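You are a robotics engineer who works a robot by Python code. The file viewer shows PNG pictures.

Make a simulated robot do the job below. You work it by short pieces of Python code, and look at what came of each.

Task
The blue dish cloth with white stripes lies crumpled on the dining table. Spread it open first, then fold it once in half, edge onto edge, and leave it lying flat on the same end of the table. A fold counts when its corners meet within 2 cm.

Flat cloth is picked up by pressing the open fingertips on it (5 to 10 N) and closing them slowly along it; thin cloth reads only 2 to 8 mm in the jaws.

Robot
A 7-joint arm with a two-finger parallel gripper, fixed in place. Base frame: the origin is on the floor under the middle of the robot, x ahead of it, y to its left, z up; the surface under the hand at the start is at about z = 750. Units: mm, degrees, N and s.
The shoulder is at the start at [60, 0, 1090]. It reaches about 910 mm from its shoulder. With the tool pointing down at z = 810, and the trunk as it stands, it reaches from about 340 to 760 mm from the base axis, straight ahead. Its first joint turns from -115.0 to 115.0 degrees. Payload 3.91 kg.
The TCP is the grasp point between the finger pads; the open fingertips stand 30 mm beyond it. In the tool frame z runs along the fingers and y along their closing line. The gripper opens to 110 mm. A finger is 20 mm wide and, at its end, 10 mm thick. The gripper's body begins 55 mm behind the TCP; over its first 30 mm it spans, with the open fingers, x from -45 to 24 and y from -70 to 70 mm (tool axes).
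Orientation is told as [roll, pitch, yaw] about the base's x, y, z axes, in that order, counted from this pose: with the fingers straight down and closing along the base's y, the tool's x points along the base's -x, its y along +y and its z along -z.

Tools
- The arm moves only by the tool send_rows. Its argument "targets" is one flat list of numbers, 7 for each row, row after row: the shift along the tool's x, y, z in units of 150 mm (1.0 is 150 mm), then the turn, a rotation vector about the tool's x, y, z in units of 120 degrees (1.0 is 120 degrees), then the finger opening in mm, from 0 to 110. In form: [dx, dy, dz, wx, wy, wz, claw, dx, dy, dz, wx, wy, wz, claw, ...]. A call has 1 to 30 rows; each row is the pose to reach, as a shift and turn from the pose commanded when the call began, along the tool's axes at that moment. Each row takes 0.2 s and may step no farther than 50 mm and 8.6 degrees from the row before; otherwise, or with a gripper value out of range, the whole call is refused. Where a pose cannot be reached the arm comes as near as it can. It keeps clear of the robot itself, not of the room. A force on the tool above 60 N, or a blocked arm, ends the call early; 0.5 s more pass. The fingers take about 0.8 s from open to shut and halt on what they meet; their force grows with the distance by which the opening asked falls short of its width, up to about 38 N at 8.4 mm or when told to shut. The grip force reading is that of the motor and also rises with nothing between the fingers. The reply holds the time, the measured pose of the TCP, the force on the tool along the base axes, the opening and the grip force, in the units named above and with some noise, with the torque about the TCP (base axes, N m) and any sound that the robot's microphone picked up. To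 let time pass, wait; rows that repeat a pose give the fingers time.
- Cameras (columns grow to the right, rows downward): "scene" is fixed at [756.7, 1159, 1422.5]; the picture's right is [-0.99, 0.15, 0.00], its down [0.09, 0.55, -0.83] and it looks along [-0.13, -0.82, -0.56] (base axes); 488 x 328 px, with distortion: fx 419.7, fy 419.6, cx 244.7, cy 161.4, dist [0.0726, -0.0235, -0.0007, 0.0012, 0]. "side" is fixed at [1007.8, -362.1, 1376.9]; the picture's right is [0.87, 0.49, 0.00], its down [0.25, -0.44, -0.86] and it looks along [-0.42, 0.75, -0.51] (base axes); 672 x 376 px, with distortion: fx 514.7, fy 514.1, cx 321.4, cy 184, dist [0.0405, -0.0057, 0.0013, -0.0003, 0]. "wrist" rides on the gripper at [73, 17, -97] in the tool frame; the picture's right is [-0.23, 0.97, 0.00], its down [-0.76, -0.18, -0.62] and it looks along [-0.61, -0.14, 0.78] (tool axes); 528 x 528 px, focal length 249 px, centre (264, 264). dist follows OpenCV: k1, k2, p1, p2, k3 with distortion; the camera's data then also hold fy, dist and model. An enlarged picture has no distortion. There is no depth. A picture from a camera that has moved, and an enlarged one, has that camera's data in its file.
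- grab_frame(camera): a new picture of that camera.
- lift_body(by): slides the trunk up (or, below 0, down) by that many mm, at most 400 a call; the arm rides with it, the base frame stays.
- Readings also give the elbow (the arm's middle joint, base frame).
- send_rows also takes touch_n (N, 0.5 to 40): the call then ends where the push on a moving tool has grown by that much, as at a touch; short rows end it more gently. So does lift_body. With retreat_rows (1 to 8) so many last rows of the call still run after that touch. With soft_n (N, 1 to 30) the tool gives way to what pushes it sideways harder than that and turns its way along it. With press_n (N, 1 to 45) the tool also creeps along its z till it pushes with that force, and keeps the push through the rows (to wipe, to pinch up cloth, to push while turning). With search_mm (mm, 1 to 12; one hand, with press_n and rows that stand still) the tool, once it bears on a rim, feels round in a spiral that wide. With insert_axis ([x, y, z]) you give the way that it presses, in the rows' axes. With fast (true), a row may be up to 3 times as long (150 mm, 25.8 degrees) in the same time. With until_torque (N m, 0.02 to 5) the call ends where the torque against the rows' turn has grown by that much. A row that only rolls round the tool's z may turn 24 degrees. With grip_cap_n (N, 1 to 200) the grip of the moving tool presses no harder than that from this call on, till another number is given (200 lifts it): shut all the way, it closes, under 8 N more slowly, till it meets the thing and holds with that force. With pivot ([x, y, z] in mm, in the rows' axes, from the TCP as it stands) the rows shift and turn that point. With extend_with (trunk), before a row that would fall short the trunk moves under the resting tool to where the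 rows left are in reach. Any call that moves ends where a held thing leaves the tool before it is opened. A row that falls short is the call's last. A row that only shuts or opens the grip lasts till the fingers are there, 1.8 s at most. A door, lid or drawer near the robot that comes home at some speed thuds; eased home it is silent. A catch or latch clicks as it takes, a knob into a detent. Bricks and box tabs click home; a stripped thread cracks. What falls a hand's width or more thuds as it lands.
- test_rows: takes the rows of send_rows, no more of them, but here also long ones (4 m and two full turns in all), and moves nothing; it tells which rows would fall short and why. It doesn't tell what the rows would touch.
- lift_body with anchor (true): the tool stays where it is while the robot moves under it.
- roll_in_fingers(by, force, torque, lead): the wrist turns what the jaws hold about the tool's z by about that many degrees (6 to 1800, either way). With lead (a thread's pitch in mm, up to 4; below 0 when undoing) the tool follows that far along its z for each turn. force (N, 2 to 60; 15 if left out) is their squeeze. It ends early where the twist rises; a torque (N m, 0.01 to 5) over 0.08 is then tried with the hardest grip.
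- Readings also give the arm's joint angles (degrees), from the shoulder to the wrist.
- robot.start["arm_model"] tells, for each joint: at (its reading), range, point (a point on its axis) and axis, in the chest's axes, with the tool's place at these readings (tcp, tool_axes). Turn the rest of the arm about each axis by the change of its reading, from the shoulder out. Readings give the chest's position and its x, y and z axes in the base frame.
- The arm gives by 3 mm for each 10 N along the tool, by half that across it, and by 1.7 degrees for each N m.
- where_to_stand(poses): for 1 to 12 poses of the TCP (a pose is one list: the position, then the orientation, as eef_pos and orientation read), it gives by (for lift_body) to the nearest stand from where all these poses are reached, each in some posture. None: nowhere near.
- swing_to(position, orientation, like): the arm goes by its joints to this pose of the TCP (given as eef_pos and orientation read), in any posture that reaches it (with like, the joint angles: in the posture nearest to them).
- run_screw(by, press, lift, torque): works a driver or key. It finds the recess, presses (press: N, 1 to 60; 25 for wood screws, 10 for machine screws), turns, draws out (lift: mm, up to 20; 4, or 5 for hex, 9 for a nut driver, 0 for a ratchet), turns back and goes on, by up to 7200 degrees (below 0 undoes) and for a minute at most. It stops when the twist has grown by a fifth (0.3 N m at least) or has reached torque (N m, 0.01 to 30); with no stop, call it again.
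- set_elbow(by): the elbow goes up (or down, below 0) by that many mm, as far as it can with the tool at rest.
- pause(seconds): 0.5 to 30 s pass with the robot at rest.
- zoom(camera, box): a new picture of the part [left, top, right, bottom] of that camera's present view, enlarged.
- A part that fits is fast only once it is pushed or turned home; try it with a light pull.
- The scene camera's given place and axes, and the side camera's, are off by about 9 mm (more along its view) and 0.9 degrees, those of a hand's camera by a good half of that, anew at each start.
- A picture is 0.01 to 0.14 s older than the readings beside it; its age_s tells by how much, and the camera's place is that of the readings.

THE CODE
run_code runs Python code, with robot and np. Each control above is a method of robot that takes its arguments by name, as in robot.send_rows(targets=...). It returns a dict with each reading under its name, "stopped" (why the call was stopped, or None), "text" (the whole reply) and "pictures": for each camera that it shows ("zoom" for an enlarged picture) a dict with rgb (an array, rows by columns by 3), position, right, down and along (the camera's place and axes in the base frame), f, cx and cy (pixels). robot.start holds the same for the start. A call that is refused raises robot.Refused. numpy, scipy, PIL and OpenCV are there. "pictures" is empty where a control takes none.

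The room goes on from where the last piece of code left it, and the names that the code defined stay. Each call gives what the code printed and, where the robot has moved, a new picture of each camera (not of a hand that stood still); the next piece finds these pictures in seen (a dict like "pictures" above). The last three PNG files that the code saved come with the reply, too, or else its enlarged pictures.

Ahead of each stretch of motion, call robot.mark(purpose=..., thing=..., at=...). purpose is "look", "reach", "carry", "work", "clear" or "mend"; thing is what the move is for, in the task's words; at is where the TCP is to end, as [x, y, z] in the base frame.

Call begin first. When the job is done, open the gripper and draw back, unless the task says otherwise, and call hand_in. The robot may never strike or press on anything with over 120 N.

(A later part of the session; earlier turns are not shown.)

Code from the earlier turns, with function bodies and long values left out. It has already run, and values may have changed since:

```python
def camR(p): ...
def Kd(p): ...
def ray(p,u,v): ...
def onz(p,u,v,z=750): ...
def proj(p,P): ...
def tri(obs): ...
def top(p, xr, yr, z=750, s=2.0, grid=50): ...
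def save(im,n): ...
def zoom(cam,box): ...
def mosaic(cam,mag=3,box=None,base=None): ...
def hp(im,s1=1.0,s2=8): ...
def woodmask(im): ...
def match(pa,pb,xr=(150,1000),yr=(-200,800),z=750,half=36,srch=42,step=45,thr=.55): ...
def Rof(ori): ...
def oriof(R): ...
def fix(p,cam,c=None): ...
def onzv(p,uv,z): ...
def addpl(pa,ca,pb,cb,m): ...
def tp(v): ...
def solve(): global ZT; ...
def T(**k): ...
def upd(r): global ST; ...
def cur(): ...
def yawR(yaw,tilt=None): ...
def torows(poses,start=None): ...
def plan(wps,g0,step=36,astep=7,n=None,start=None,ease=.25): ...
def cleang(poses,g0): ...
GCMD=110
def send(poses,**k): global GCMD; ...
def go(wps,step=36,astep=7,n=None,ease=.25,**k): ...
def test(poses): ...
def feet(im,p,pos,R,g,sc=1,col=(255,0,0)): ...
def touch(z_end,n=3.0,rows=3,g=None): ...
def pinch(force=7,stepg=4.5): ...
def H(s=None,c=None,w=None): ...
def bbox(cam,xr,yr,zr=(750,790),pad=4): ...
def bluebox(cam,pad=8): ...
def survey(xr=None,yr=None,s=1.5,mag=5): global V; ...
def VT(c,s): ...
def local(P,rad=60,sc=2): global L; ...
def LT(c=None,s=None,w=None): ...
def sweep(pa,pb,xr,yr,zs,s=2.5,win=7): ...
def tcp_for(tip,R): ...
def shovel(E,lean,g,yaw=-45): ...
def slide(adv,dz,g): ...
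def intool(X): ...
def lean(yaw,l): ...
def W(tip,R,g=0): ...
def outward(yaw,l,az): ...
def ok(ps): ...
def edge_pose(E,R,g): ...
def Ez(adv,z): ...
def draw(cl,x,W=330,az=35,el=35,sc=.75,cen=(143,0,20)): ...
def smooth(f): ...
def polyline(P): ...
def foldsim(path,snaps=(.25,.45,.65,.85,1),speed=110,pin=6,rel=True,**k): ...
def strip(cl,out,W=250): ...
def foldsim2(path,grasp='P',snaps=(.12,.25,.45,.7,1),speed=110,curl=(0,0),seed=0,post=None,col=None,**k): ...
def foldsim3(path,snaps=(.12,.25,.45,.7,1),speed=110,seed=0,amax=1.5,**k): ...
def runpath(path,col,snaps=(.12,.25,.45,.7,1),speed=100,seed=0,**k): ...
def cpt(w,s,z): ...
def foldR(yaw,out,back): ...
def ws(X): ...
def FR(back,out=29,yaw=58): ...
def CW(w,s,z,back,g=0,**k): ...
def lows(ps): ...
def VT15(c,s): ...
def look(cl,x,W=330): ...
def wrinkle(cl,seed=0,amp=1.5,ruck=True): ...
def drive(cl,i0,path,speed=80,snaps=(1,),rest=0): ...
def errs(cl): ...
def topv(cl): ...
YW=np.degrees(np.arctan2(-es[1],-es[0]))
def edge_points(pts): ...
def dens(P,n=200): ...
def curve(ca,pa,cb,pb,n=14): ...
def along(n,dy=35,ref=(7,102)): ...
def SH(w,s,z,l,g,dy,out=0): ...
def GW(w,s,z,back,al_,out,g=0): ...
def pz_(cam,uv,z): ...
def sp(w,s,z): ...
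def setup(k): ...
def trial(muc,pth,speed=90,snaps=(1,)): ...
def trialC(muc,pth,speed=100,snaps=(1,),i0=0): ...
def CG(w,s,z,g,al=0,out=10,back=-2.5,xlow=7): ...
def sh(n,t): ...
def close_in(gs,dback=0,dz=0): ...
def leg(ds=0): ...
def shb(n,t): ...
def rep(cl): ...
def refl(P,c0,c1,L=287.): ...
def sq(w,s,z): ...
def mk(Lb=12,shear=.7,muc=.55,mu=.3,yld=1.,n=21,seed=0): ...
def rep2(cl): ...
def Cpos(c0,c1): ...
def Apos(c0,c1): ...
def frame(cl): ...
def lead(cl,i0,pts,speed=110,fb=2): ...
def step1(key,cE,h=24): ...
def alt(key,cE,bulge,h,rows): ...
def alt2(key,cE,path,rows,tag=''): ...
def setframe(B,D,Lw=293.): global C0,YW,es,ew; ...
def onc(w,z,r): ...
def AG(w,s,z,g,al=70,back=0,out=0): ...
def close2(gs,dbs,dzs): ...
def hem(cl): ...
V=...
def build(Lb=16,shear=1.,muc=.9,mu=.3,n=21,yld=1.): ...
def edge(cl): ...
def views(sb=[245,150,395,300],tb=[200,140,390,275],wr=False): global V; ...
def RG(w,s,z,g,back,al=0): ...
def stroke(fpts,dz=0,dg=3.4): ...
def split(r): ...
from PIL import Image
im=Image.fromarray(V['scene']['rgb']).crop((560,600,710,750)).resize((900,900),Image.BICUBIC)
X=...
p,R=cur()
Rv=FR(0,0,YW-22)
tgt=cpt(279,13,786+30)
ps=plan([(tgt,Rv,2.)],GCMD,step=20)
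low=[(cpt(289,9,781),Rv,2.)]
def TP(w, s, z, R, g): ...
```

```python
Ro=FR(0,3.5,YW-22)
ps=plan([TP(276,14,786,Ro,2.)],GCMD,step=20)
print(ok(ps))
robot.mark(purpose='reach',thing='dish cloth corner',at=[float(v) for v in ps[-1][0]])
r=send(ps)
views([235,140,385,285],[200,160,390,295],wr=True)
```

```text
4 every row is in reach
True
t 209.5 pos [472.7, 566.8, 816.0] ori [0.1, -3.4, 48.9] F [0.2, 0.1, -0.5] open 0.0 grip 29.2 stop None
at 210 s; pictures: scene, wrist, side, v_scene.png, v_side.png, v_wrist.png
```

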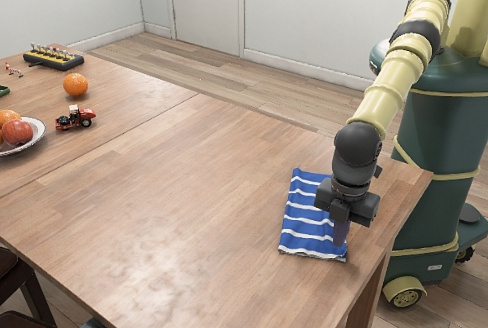

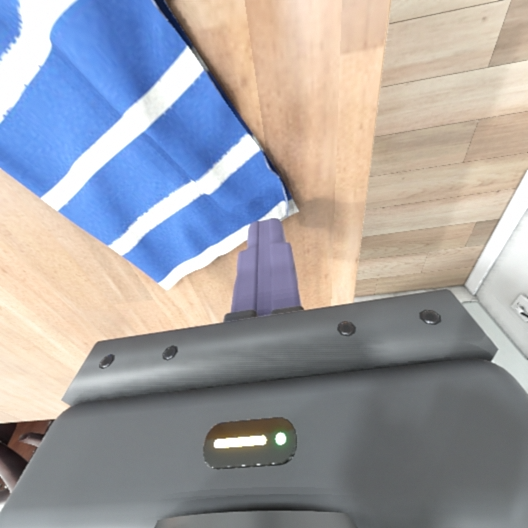

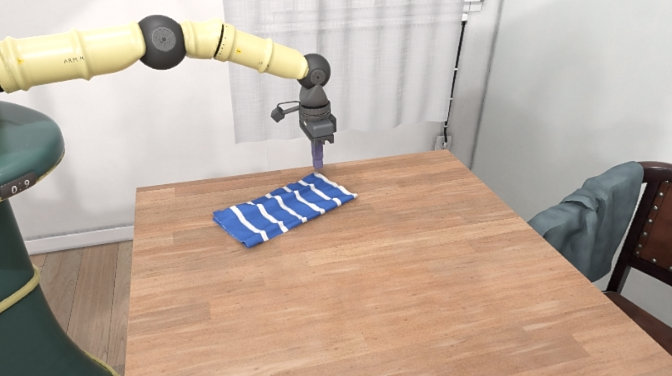

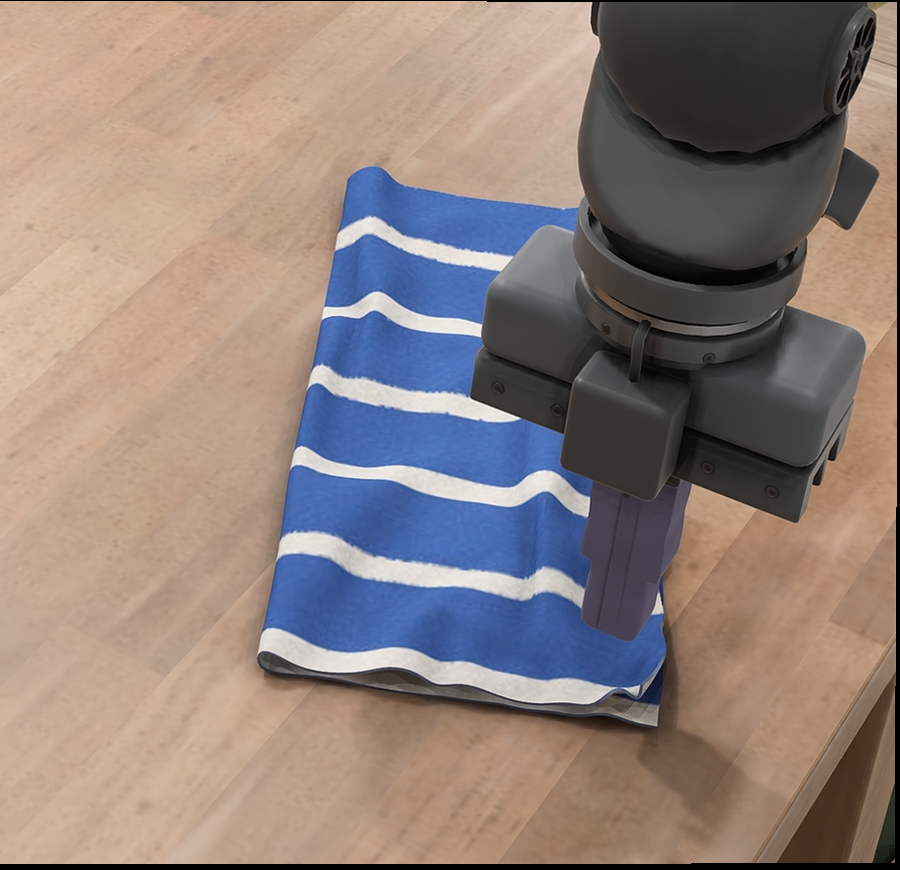

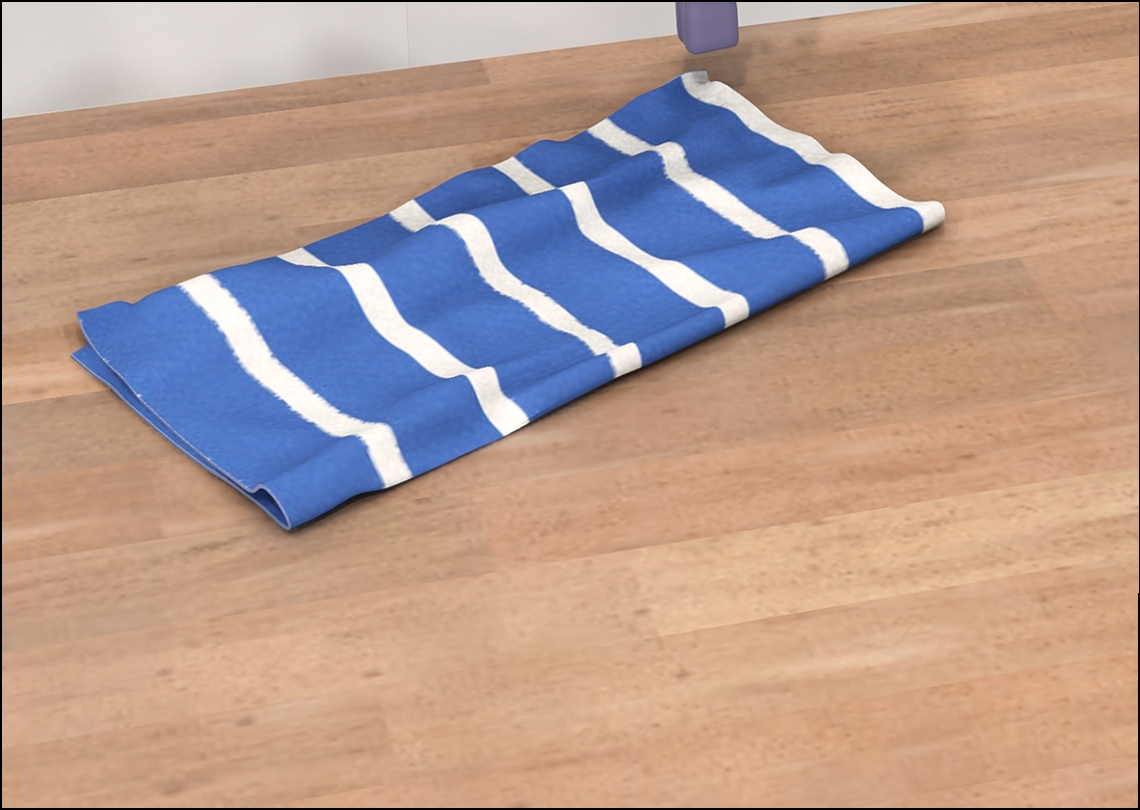

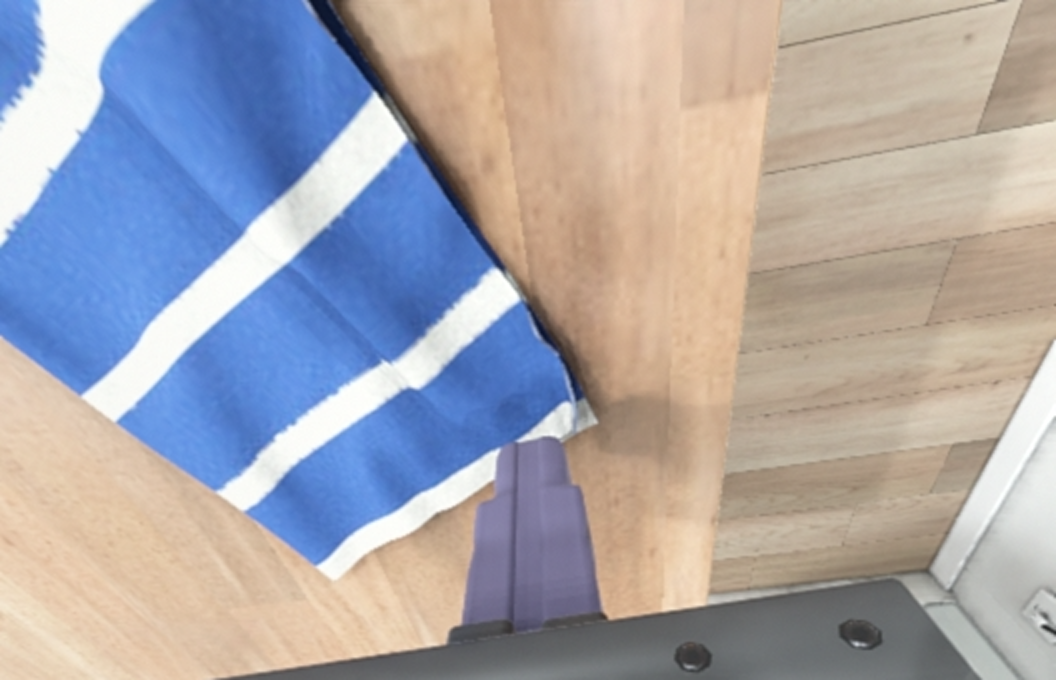

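```python
shb('C',VT((641,684),(706,71)))
shb('Cbase',VT((637,698),(709,81)))
print(ws(onz(V['wrist'],598,423,750.5)) if 'wrist' in V else V.keys())
local(cpt(288,8,760),35)
```

```text
C [464.7 578.3 764.7] [287.9   6.  764.7] [0.1, 0.1]
Cbase [465.6 579.6 759.5] [287.5   4.5 759.5] [0.1, 0.1]
dict_keys(['scene', 'side'])
at 210 s; pictures: l_scene.png, l_side.png, l_wrist.png
```

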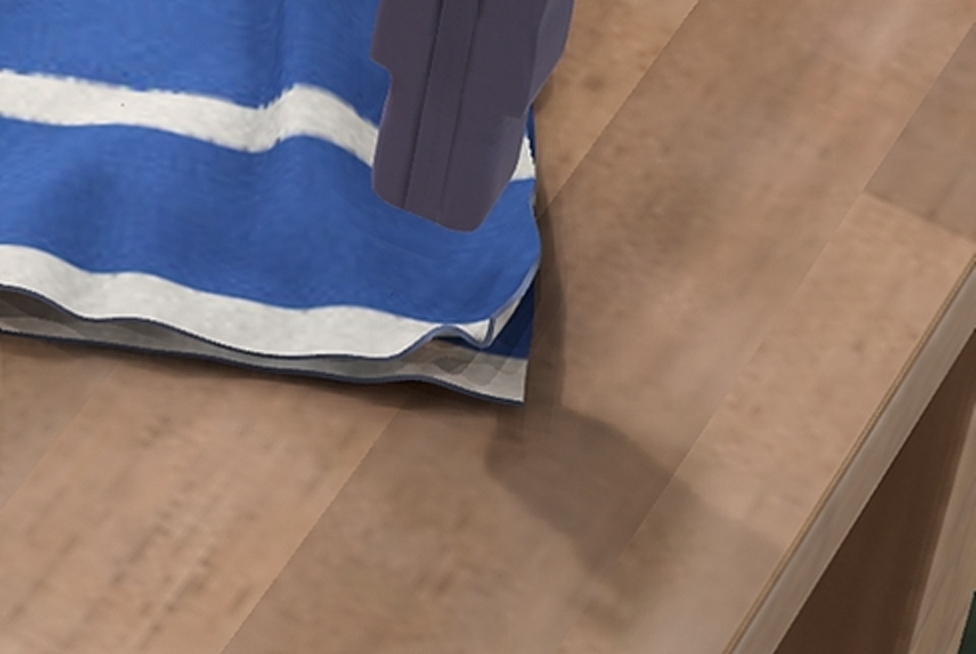

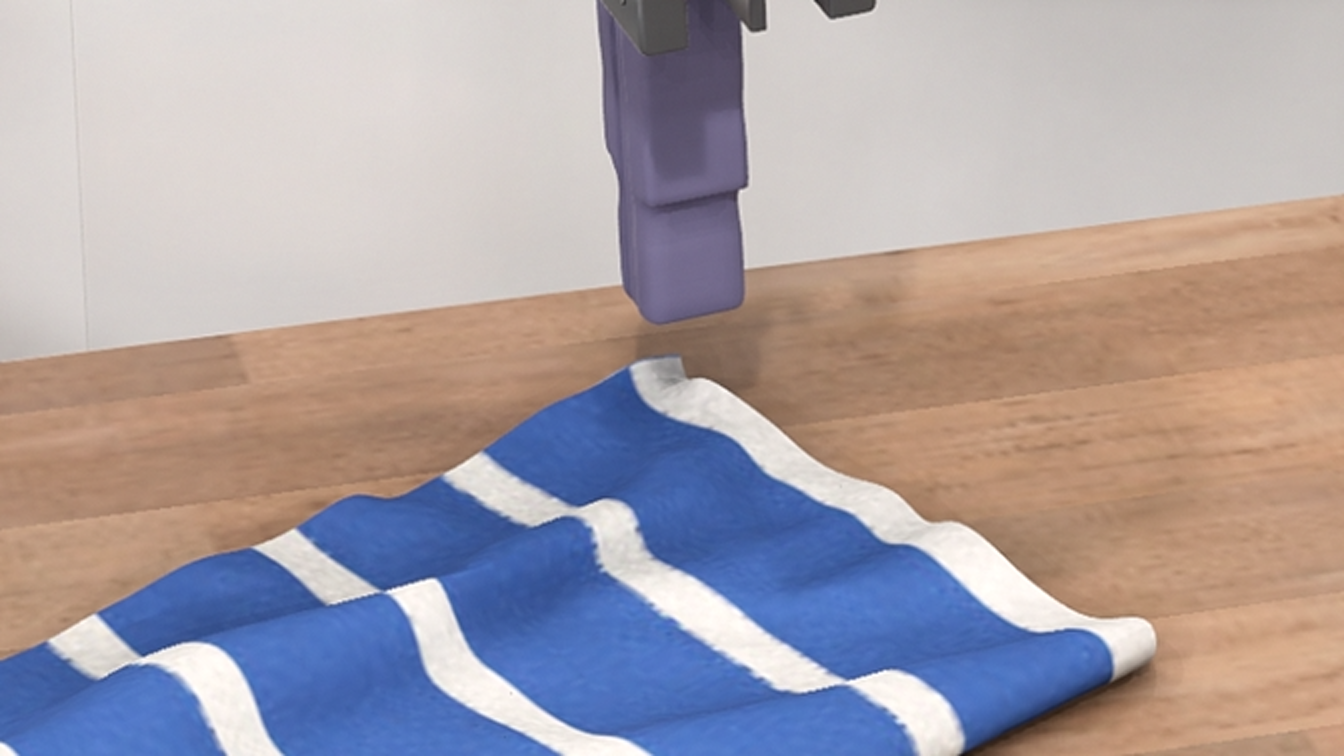

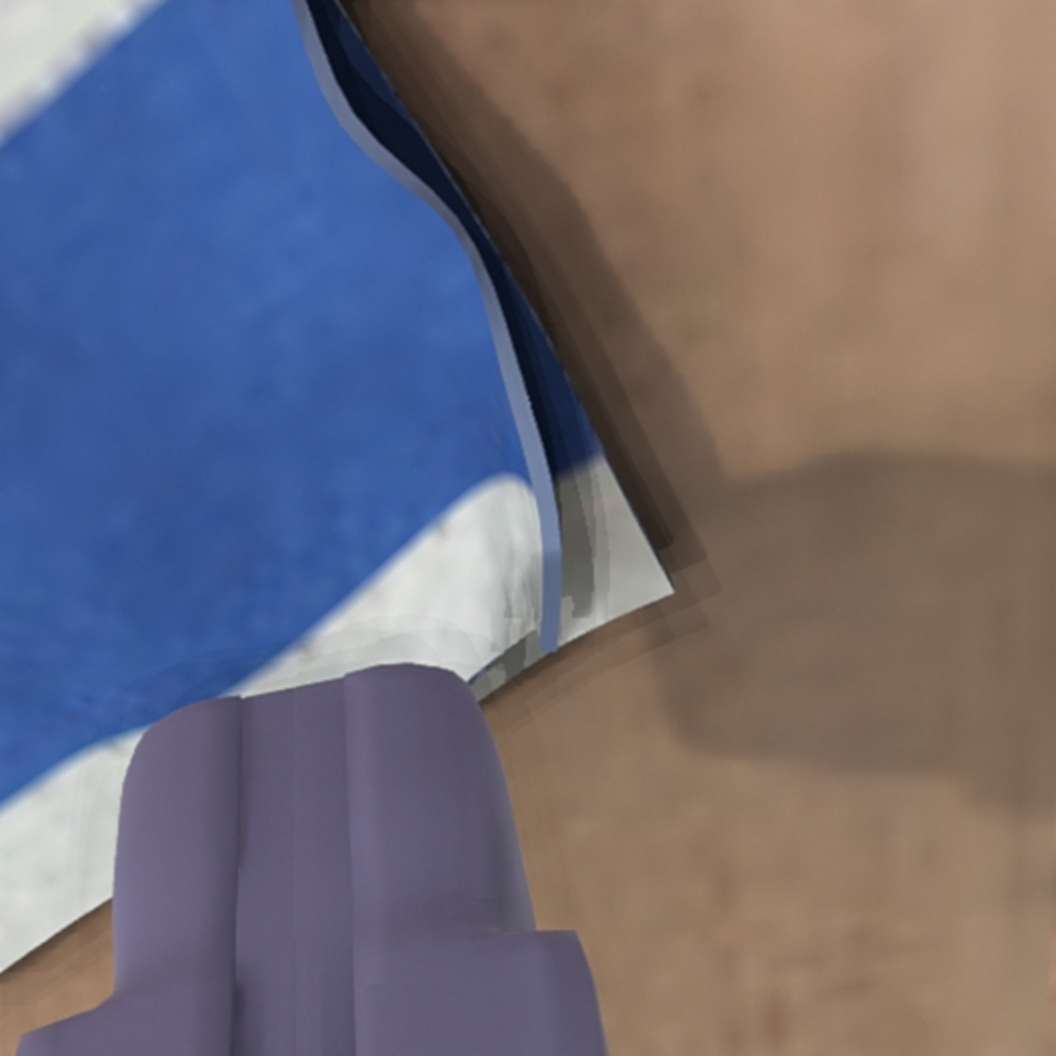

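```python
pts=[(279.5,13,777),(283,12,769),(286,11,765.5),(290,9.5,762),(292.5,8.5,758),(293,8.3,755),(293,8.3,753),(293,8.3,751),(293,8.3,749.5)]
ps=[TP(*q,Ro,GCMD) for q in pts]
print(ok(ps))
robot.mark(purpose='work',thing='dish cloth corner',at=[float(v) for v in ps[-2][0]])
r=send(ps,touch_n=4)
p,R=cur(); print(ws(p+R[:,2]*30))
local(cpt(288,8,760),35)
```

```text
9 every row is in reach
True
t 212.3 pos [458.9, 575.2, 783.0] ori [-0.3, -3.6, 48.4] F [0.2, 0.8, 2.0] open 0.0 grip 30.0 stop stopped in row 9: the force on the tool changed by as much as was asked; the commanded pose now lies on the row's line, as far along as the tool got
[291.5   9.2 753.1]
at 212 s; pictures: scene, wrist, side, l_scene.png, l_side.png, l_wrist.png
```

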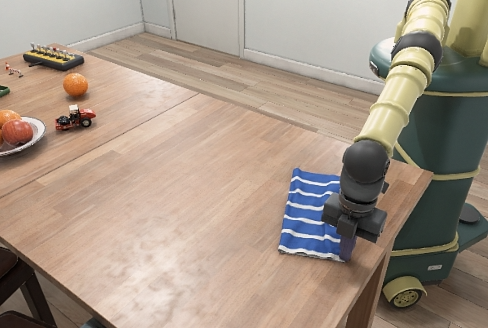

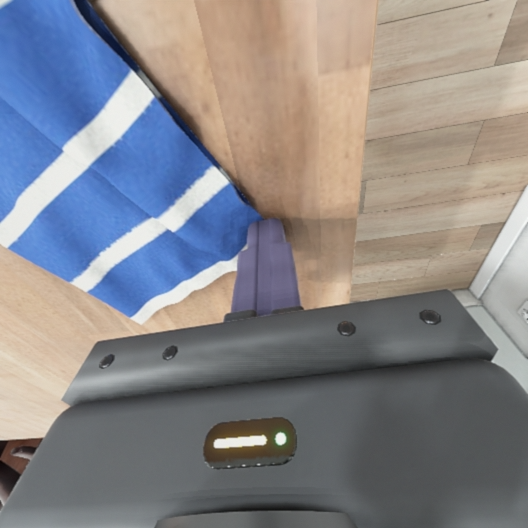

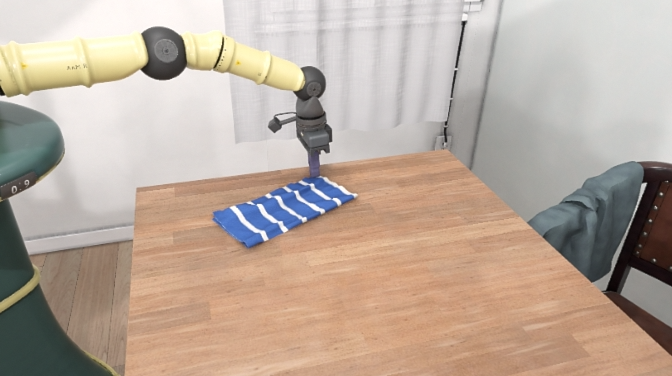

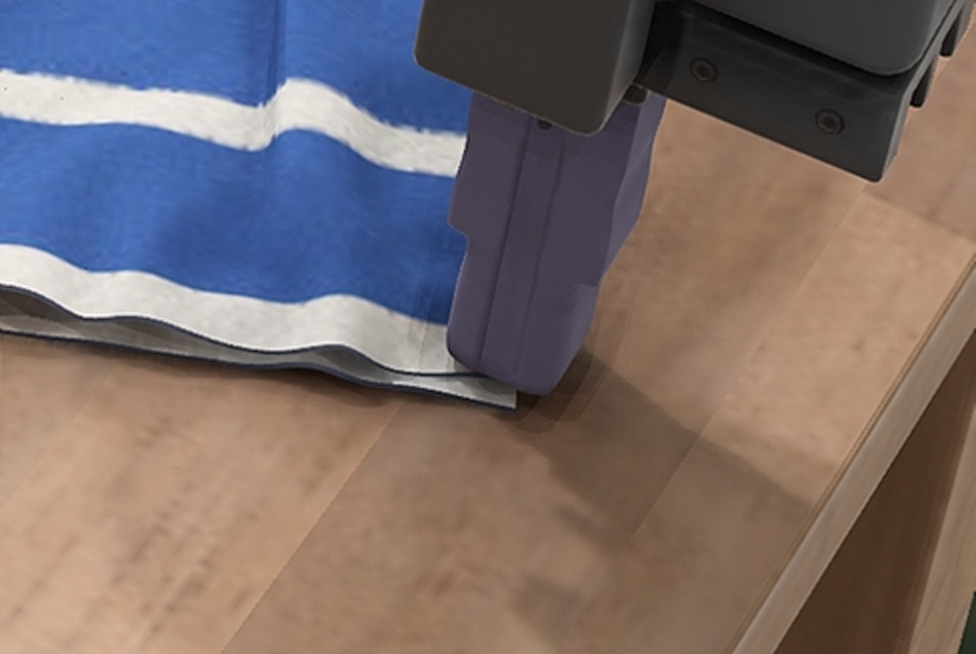

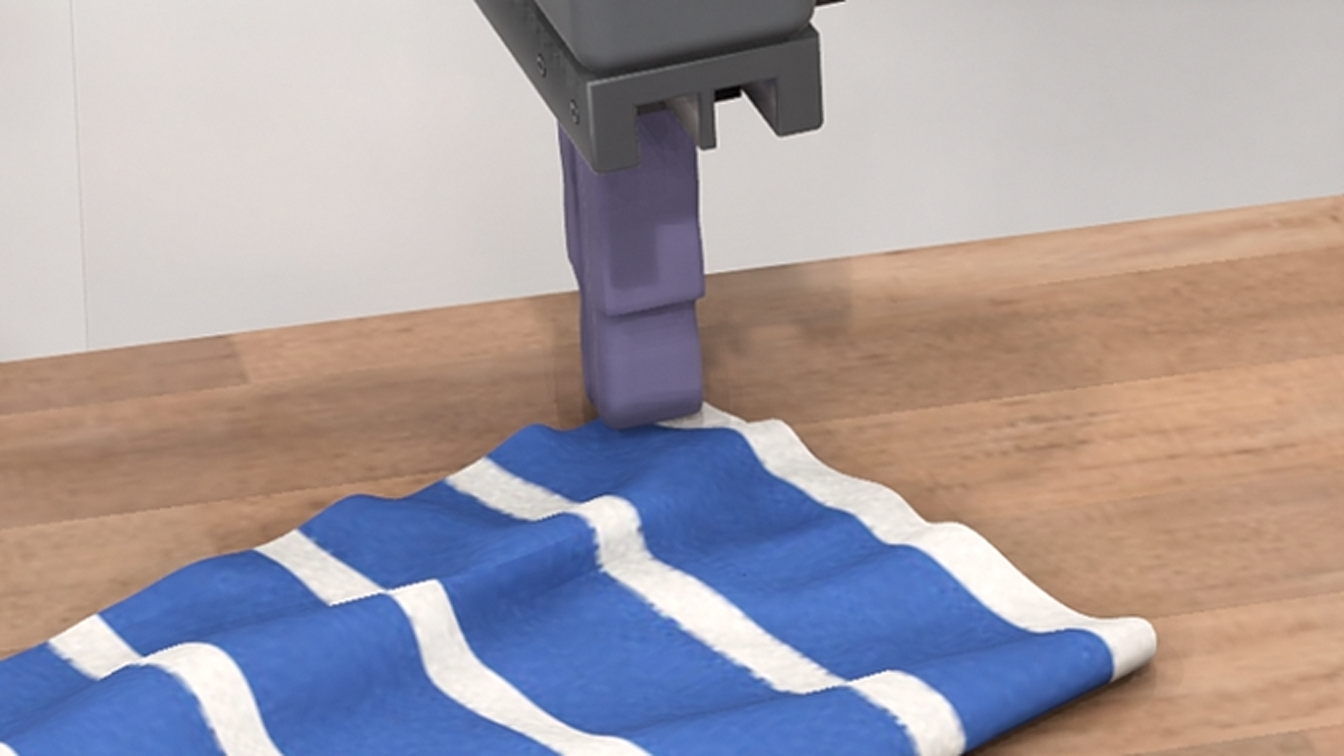

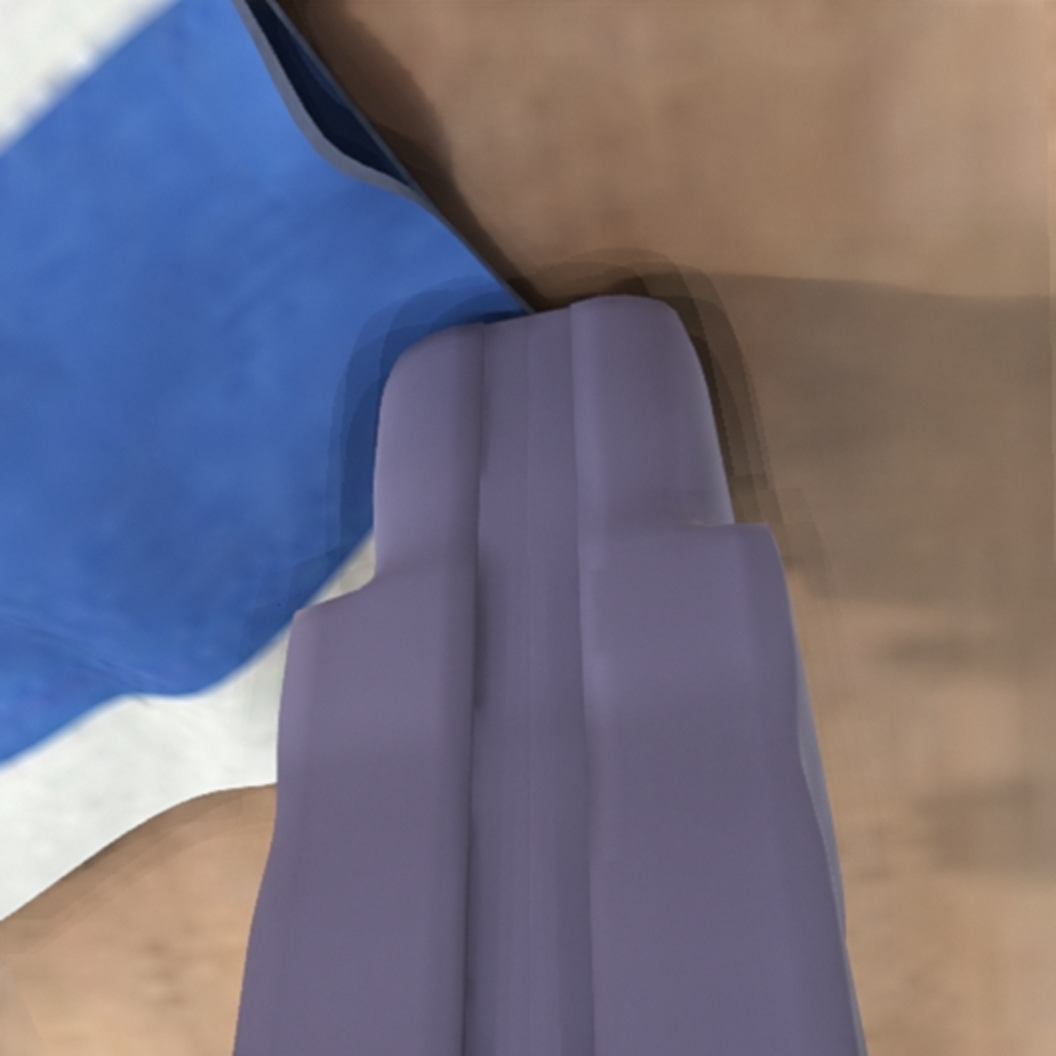

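```python
p,R=cur()
R1=FR(0,0,YW-5)
ps=plan([(p+np.array([0,0,16.]),R,GCMD),TP(280,35,790,FR(0,2,YW-18),10.),TP(265,110,800,R1,40.)],GCMD,step=30)
ps=cleang(ps,GCMD)
for q in ps: print(np.round(ws(q[0]+q[1][:,2]*30),1),round(q[2],1))
print(ok(ps))
robot.mark(purpose='reach',thing='dish cloth corner',at=[float(v) for v in ps[-1][0]])
r=send(ps)
views([235,140,385,285],[200,160,390,295],wr=True)
```

```text
[291.5   9.2 762.7] 2.0
[285.9  20.9 783.5] 6.6
[276.4  46.4 792.9] 15.2
[269.8  74.2 797.9] 26.9
[265.9 100.4 799.9] 36.7
[265. 110. 800.] 40.0
6 every row is in reach
True
t 213.9 pos [449.6, 472.9, 828.3] ori [0.3, 0.0, 65.4] F [-0.5, 0.9, 0.5] open 39.6 grip 0.0 stop None
at 214 s; pictures: scene, wrist, side, v_scene.png, v_side.png, v_wrist.png
```

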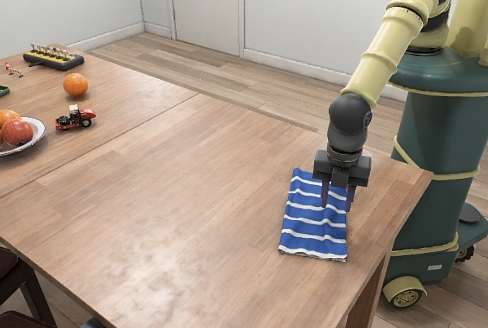

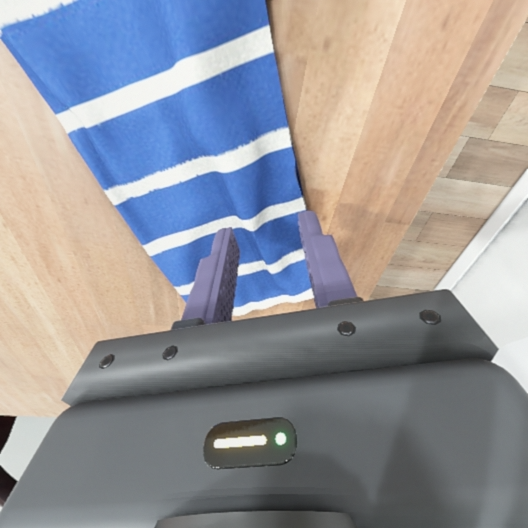

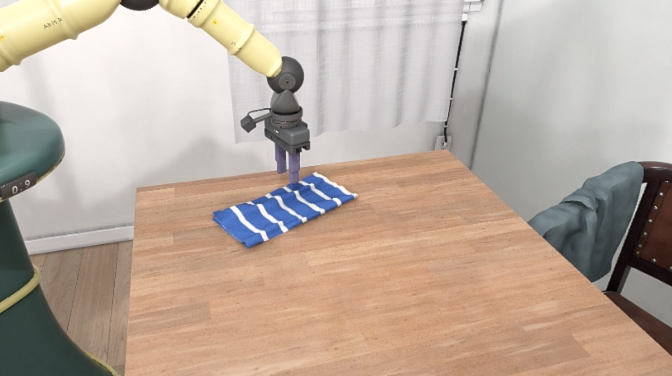

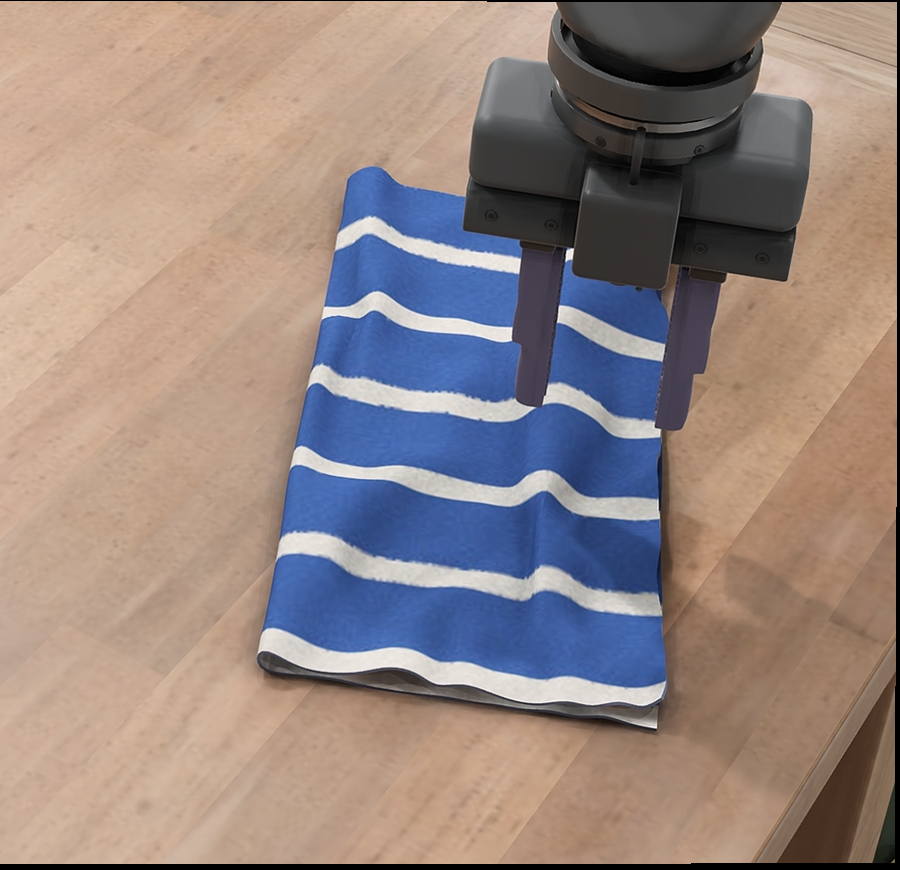

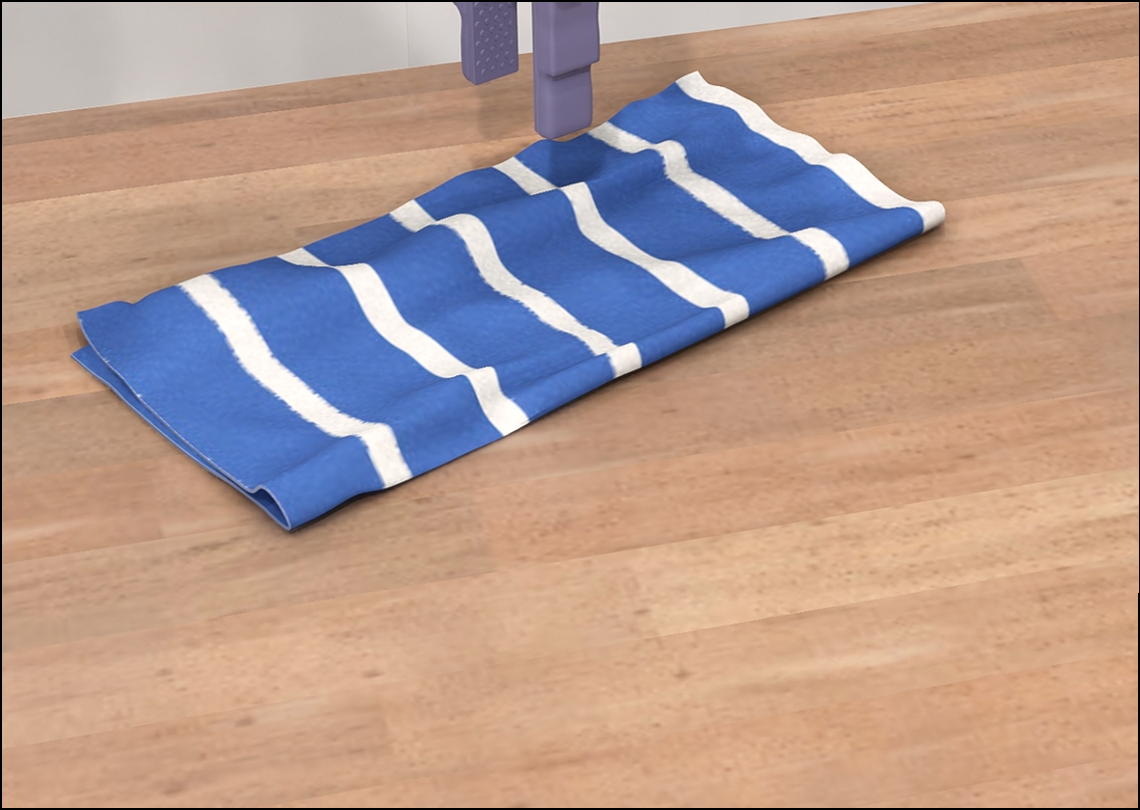

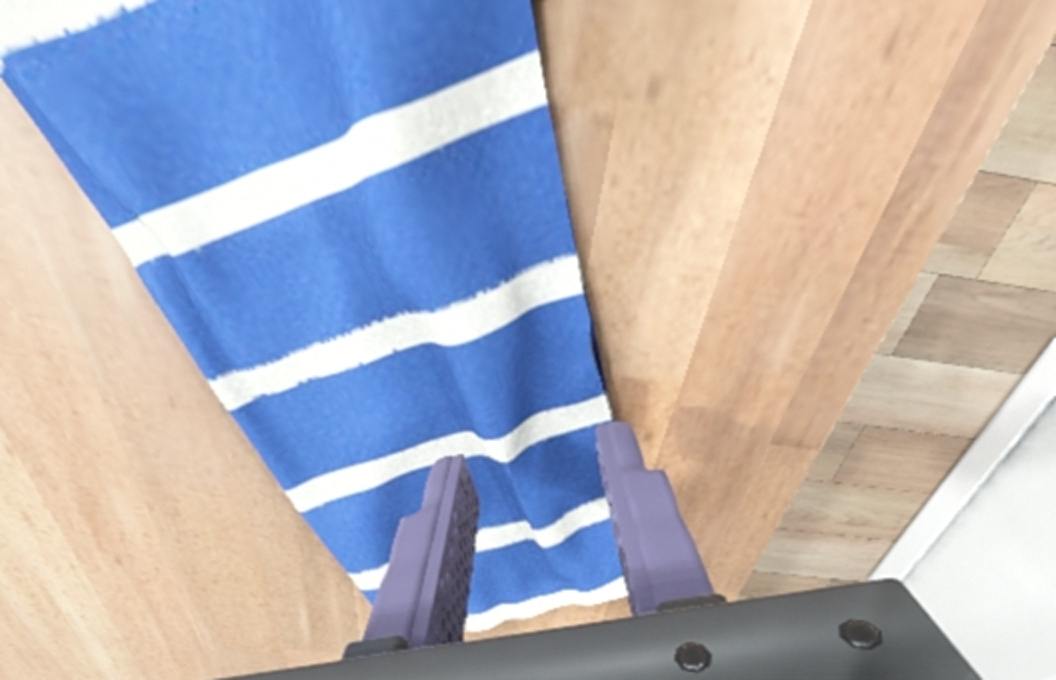

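```python
shb('C',VT((664,697),(697,72)))
print('D',ws(onz(V['scene'],657,729,750.5)))
Image.fromarray(V['scene']['rgb']).crop((560,620,710,770)).resize((900,900),Image.BICUBIC).save('c1.png')
Image.fromarray(V['side']['rgb']).crop((630,30,780,150)).resize((900,720),Image.BICUBIC).save('c2.png')
z=robot.zoom(camera='side',box=[205,185,285,255])
Zt=z['pictures']['zoom']
Image.fromarray(Zt['rgb']).resize((Zt['rgb'].shape[1]*2,Zt['rgb'].shape[0]*2),Image.BICUBIC).save('z2.png')
```

```text
C [457.8 582.2 760.8] [295.7   4.7 760.8] [0.7, 0.7]
D [295.3  -0.  750.5]
at 214 s; pictures: c1.png, c2.png, z2.png
```

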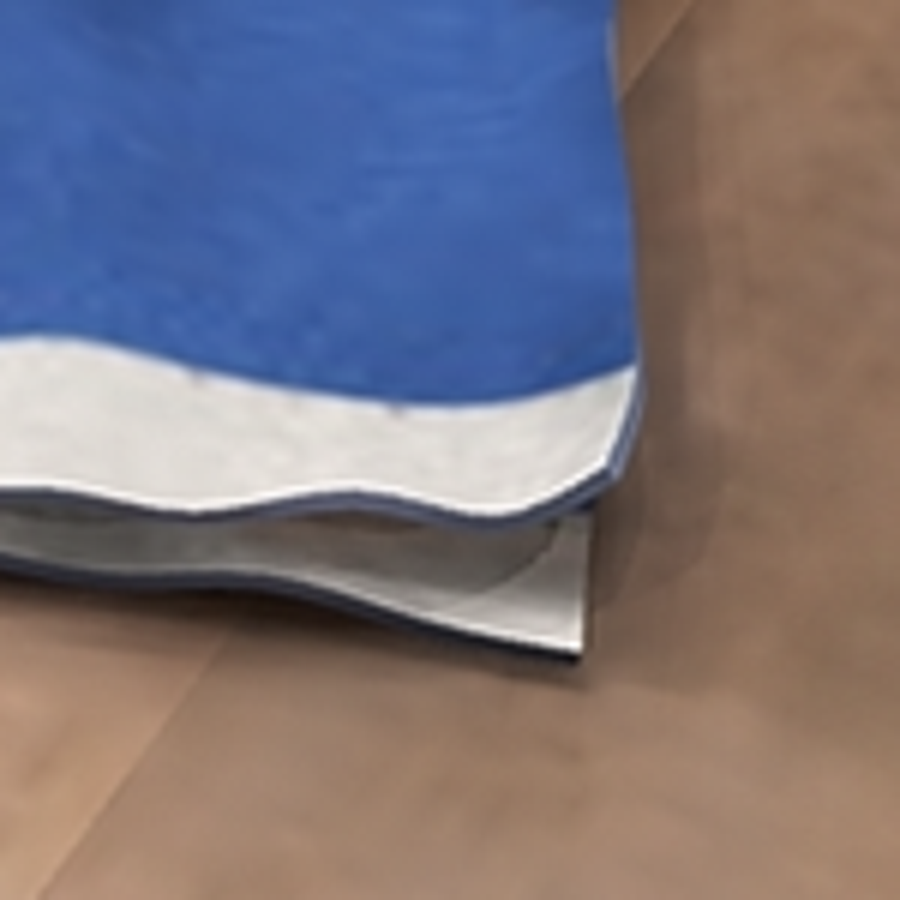

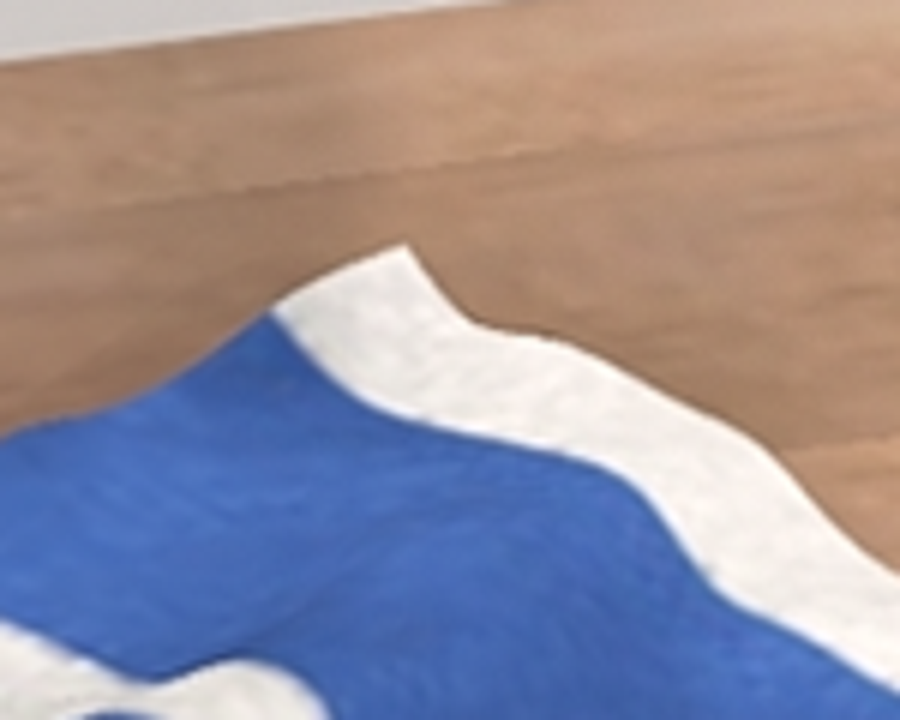

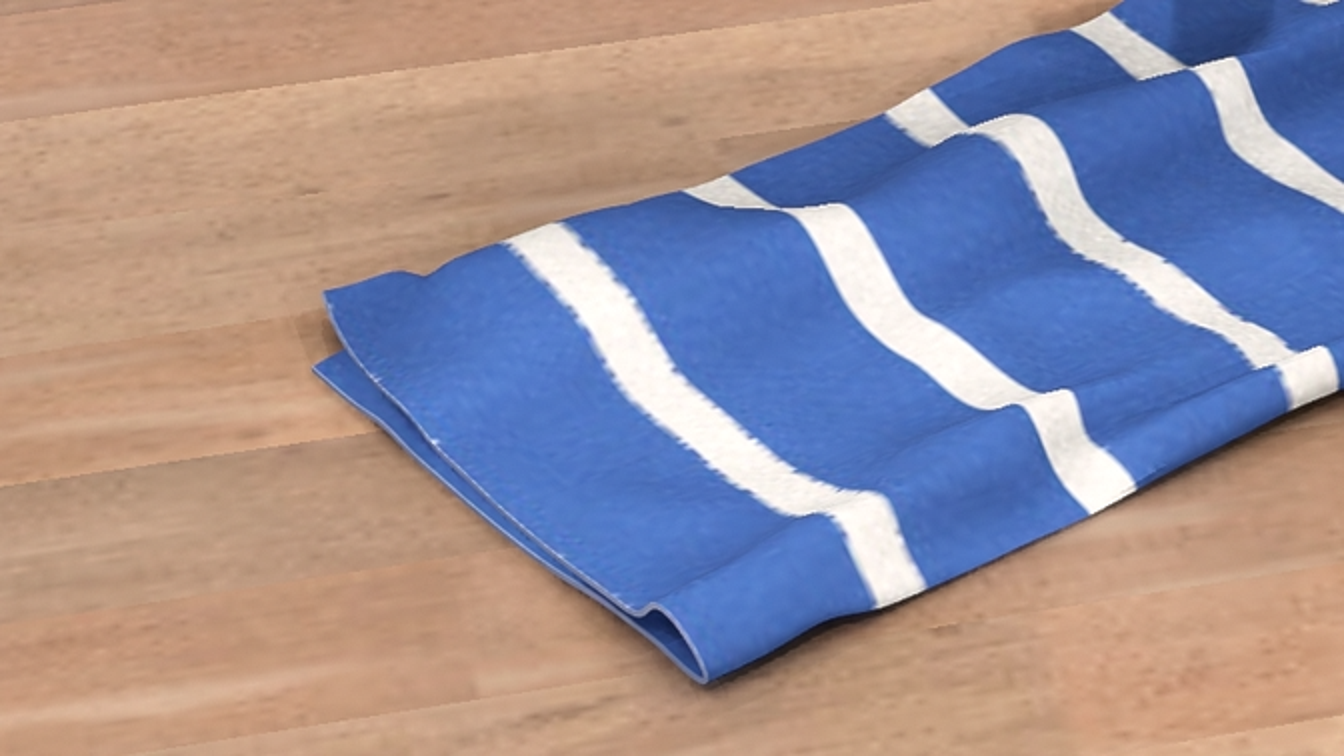

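```python
eW=cpt(1,0,0)-cpt(0,0,0); eS=cpt(0,1,0)-cpt(0,0,0); eZ=np.array([0,0,1.])
def PP(w,s,z,ang,g,tilt=0.,sign=-1):
    # pin finger's inner tip edge at (w,s,z); the other finger lies g further along ang (deg, cloth frame); tilt>0 lowers it
    e=np.cos(np.radians(ang))*eW+np.sin(np.radians(ang))*eS
    t=np.radians(tilt)
    d=np.cos(t)*e-np.sin(t)*eZ; zt=-np.cos(t)*eZ-np.sin(t)*e
    y=sign*d; x=np.cross(y,zt)
    R=np.column_stack([x,y,zt])
    return (cpt(w,s,z)+d*g/2-zt*30,R,g)
q=PP(287,210,783,99,58)
print(q[0],np.round(q[1],2),np.linalg.det(q[1]))
ps=cleang(plan([q],GCMD,step=30,astep=7.5),GCMD)
for a in ps: print(np.round(ws(a[0]+a[1][:,2]*30),1),round(a[2],1))
print(ok(ps)); print(lows(ps))
# rectified top views in the cloth frame
import cv2
def topc(cam,z=755,wr=(140,330),sr=(-15,315),sc=3):
    W,S=np.meshgrid(np.arange(wr[0],wr[1],1/sc),np.arange(sr[0],sr[1],1/sc))
    P=cpt(0,0,z)[None,None]+W[...,None]*eW+S[...,None]*eS
    D=P-np.array(cam['position'])
    zc=D@np.array(cam['along']); u=cam['f']*(D@np.array(cam['right']))/zc+cam['cx']; v=cam.get('fy',cam['f'])*(D@np.array(cam['down']))/zc+cam['cy']
    im=cv2.remap(np.ascontiguousarray(cam['rgb']),u.astype('f4'),v.astype('f4'),cv2.INTER_LINEAR)
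    for w in range(150,wr[1],50):
        x=int((w-wr[0])*sc); cv2.line(im,(x,0),(x,im.shape[0]),(255,255,0),1); cv2.putText(im,str(w),(x+2,12),0,.45,(0,0,0),1)
    for s in range(0,sr[1],50):
        if s<sr[0]: continue
        y=int((s-sr[0])*sc); cv2.line(im,(0,y),(im.shape[1],y),(255,255,0),1); cv2.putText(im,str(s),(2,y-2),0,.45,(0,0,0),1)
    return im
Image.fromarray(np.hstack([topc(V['scene'],754),topc(V['side'],754)])).save('t.png')
```

```text
[392.2 357.2 813. ] [[-1.   0.2  0. ]
 [ 0.2  1.   0. ]
 [ 0.  -0.  -1. ]] 1.0000000000000253
[267.3 112.2 798.1] 40.0
[268.  117.5 797.5] 40.0
[269.  126.2 796.4] 40.0
[270.4 138.  795. ] 43.9
[271.9 150.2 793.6] 43.9
[273.3 162.4 792.1] 47.3
[274.8 174.6 790.6] 47.3
[276.3 186.8 789.2] 50.7
[277.7 199.  787.7] 50.7
[279.2 211.2 786.3] 54.2
[280.6 223.  784.9] 58.0
[281.6 231.7 783.8] 58.0
[282.3 236.9 783.2] 58.0
[282.5 238.6 783. ] 58.0
14 every row is in reach
True
{'finger': [798, 797, 796, 795, 794, 792, 791, 789, 788, 786, 785, 784, 783, 783], 'body': [883, 882, 881, 880, 878, 877, 875, 874, 873, 871, 870, 869, 868, 868], 'cam': [913, 912, 911, 910, 909, 907, 906, 904, 903, 901, 900, 899, 898, 898]}
at 214 s; pictures: scene, wrist, side, t.png
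```

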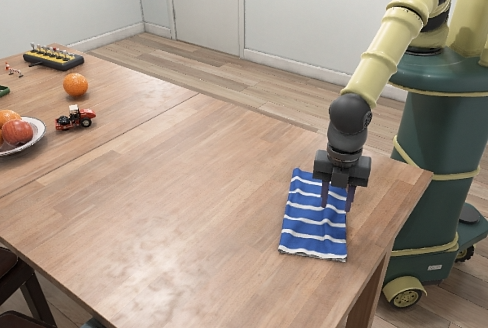

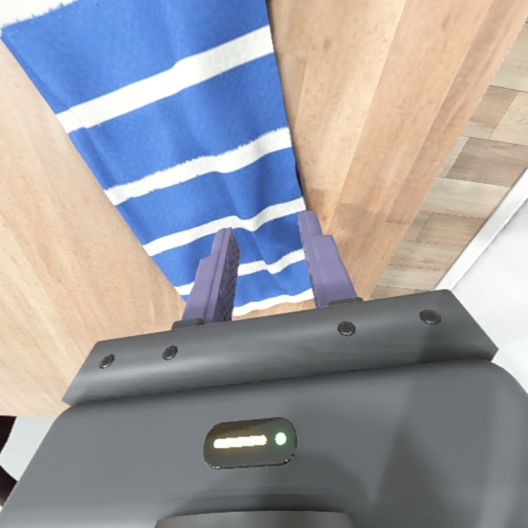

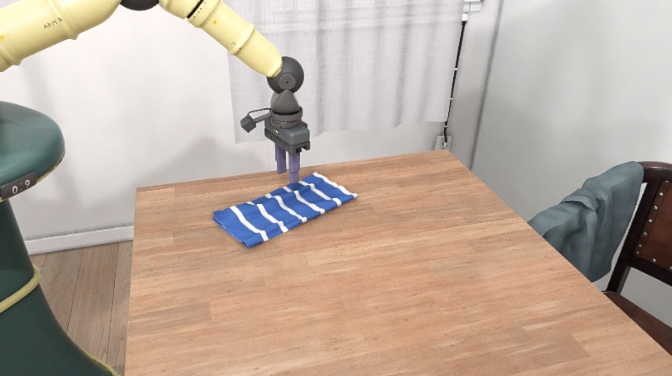

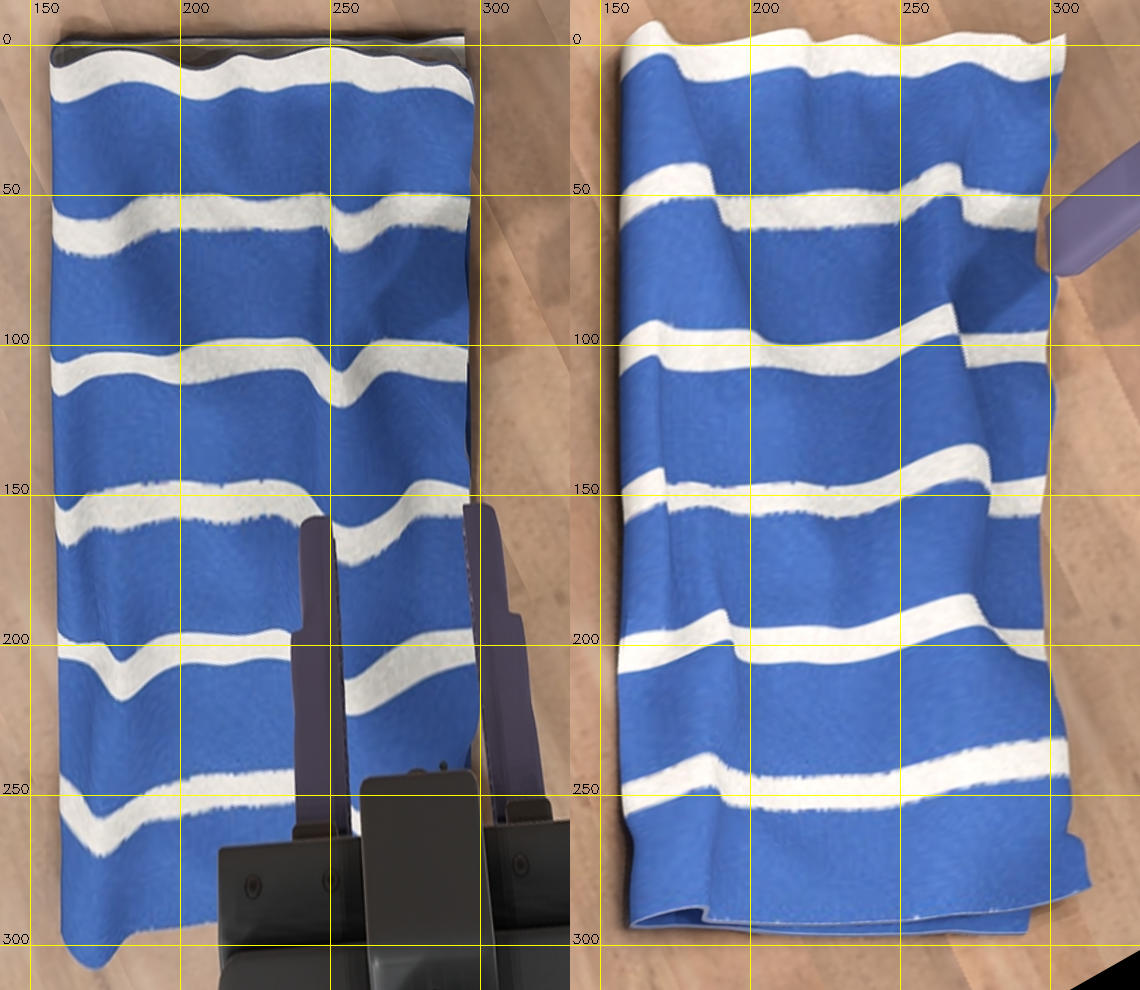

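```python
ps=cleang(plan([q],GCMD,step=34,astep=8.2,ease=0.15),GCMD)
print(len(ps),ok(ps))
robot.mark(purpose='reach',thing='dish cloth corner',at=[float(v) for v in ps[-1][0]])
r=send(ps)
local(cpt(288,255,758),65)
```

```text
11 every row is in reach
11 True
t 216.5 pos [393.9, 356.8, 814.0] ori [-0.1, -0.1, -10.5] F [-0.7, -0.4, 0.0] open 57.7 grip 0.1 stop None
at 216 s; pictures: scene, wrist, side, l_scene.png, l_side.png, l_wrist.png
```

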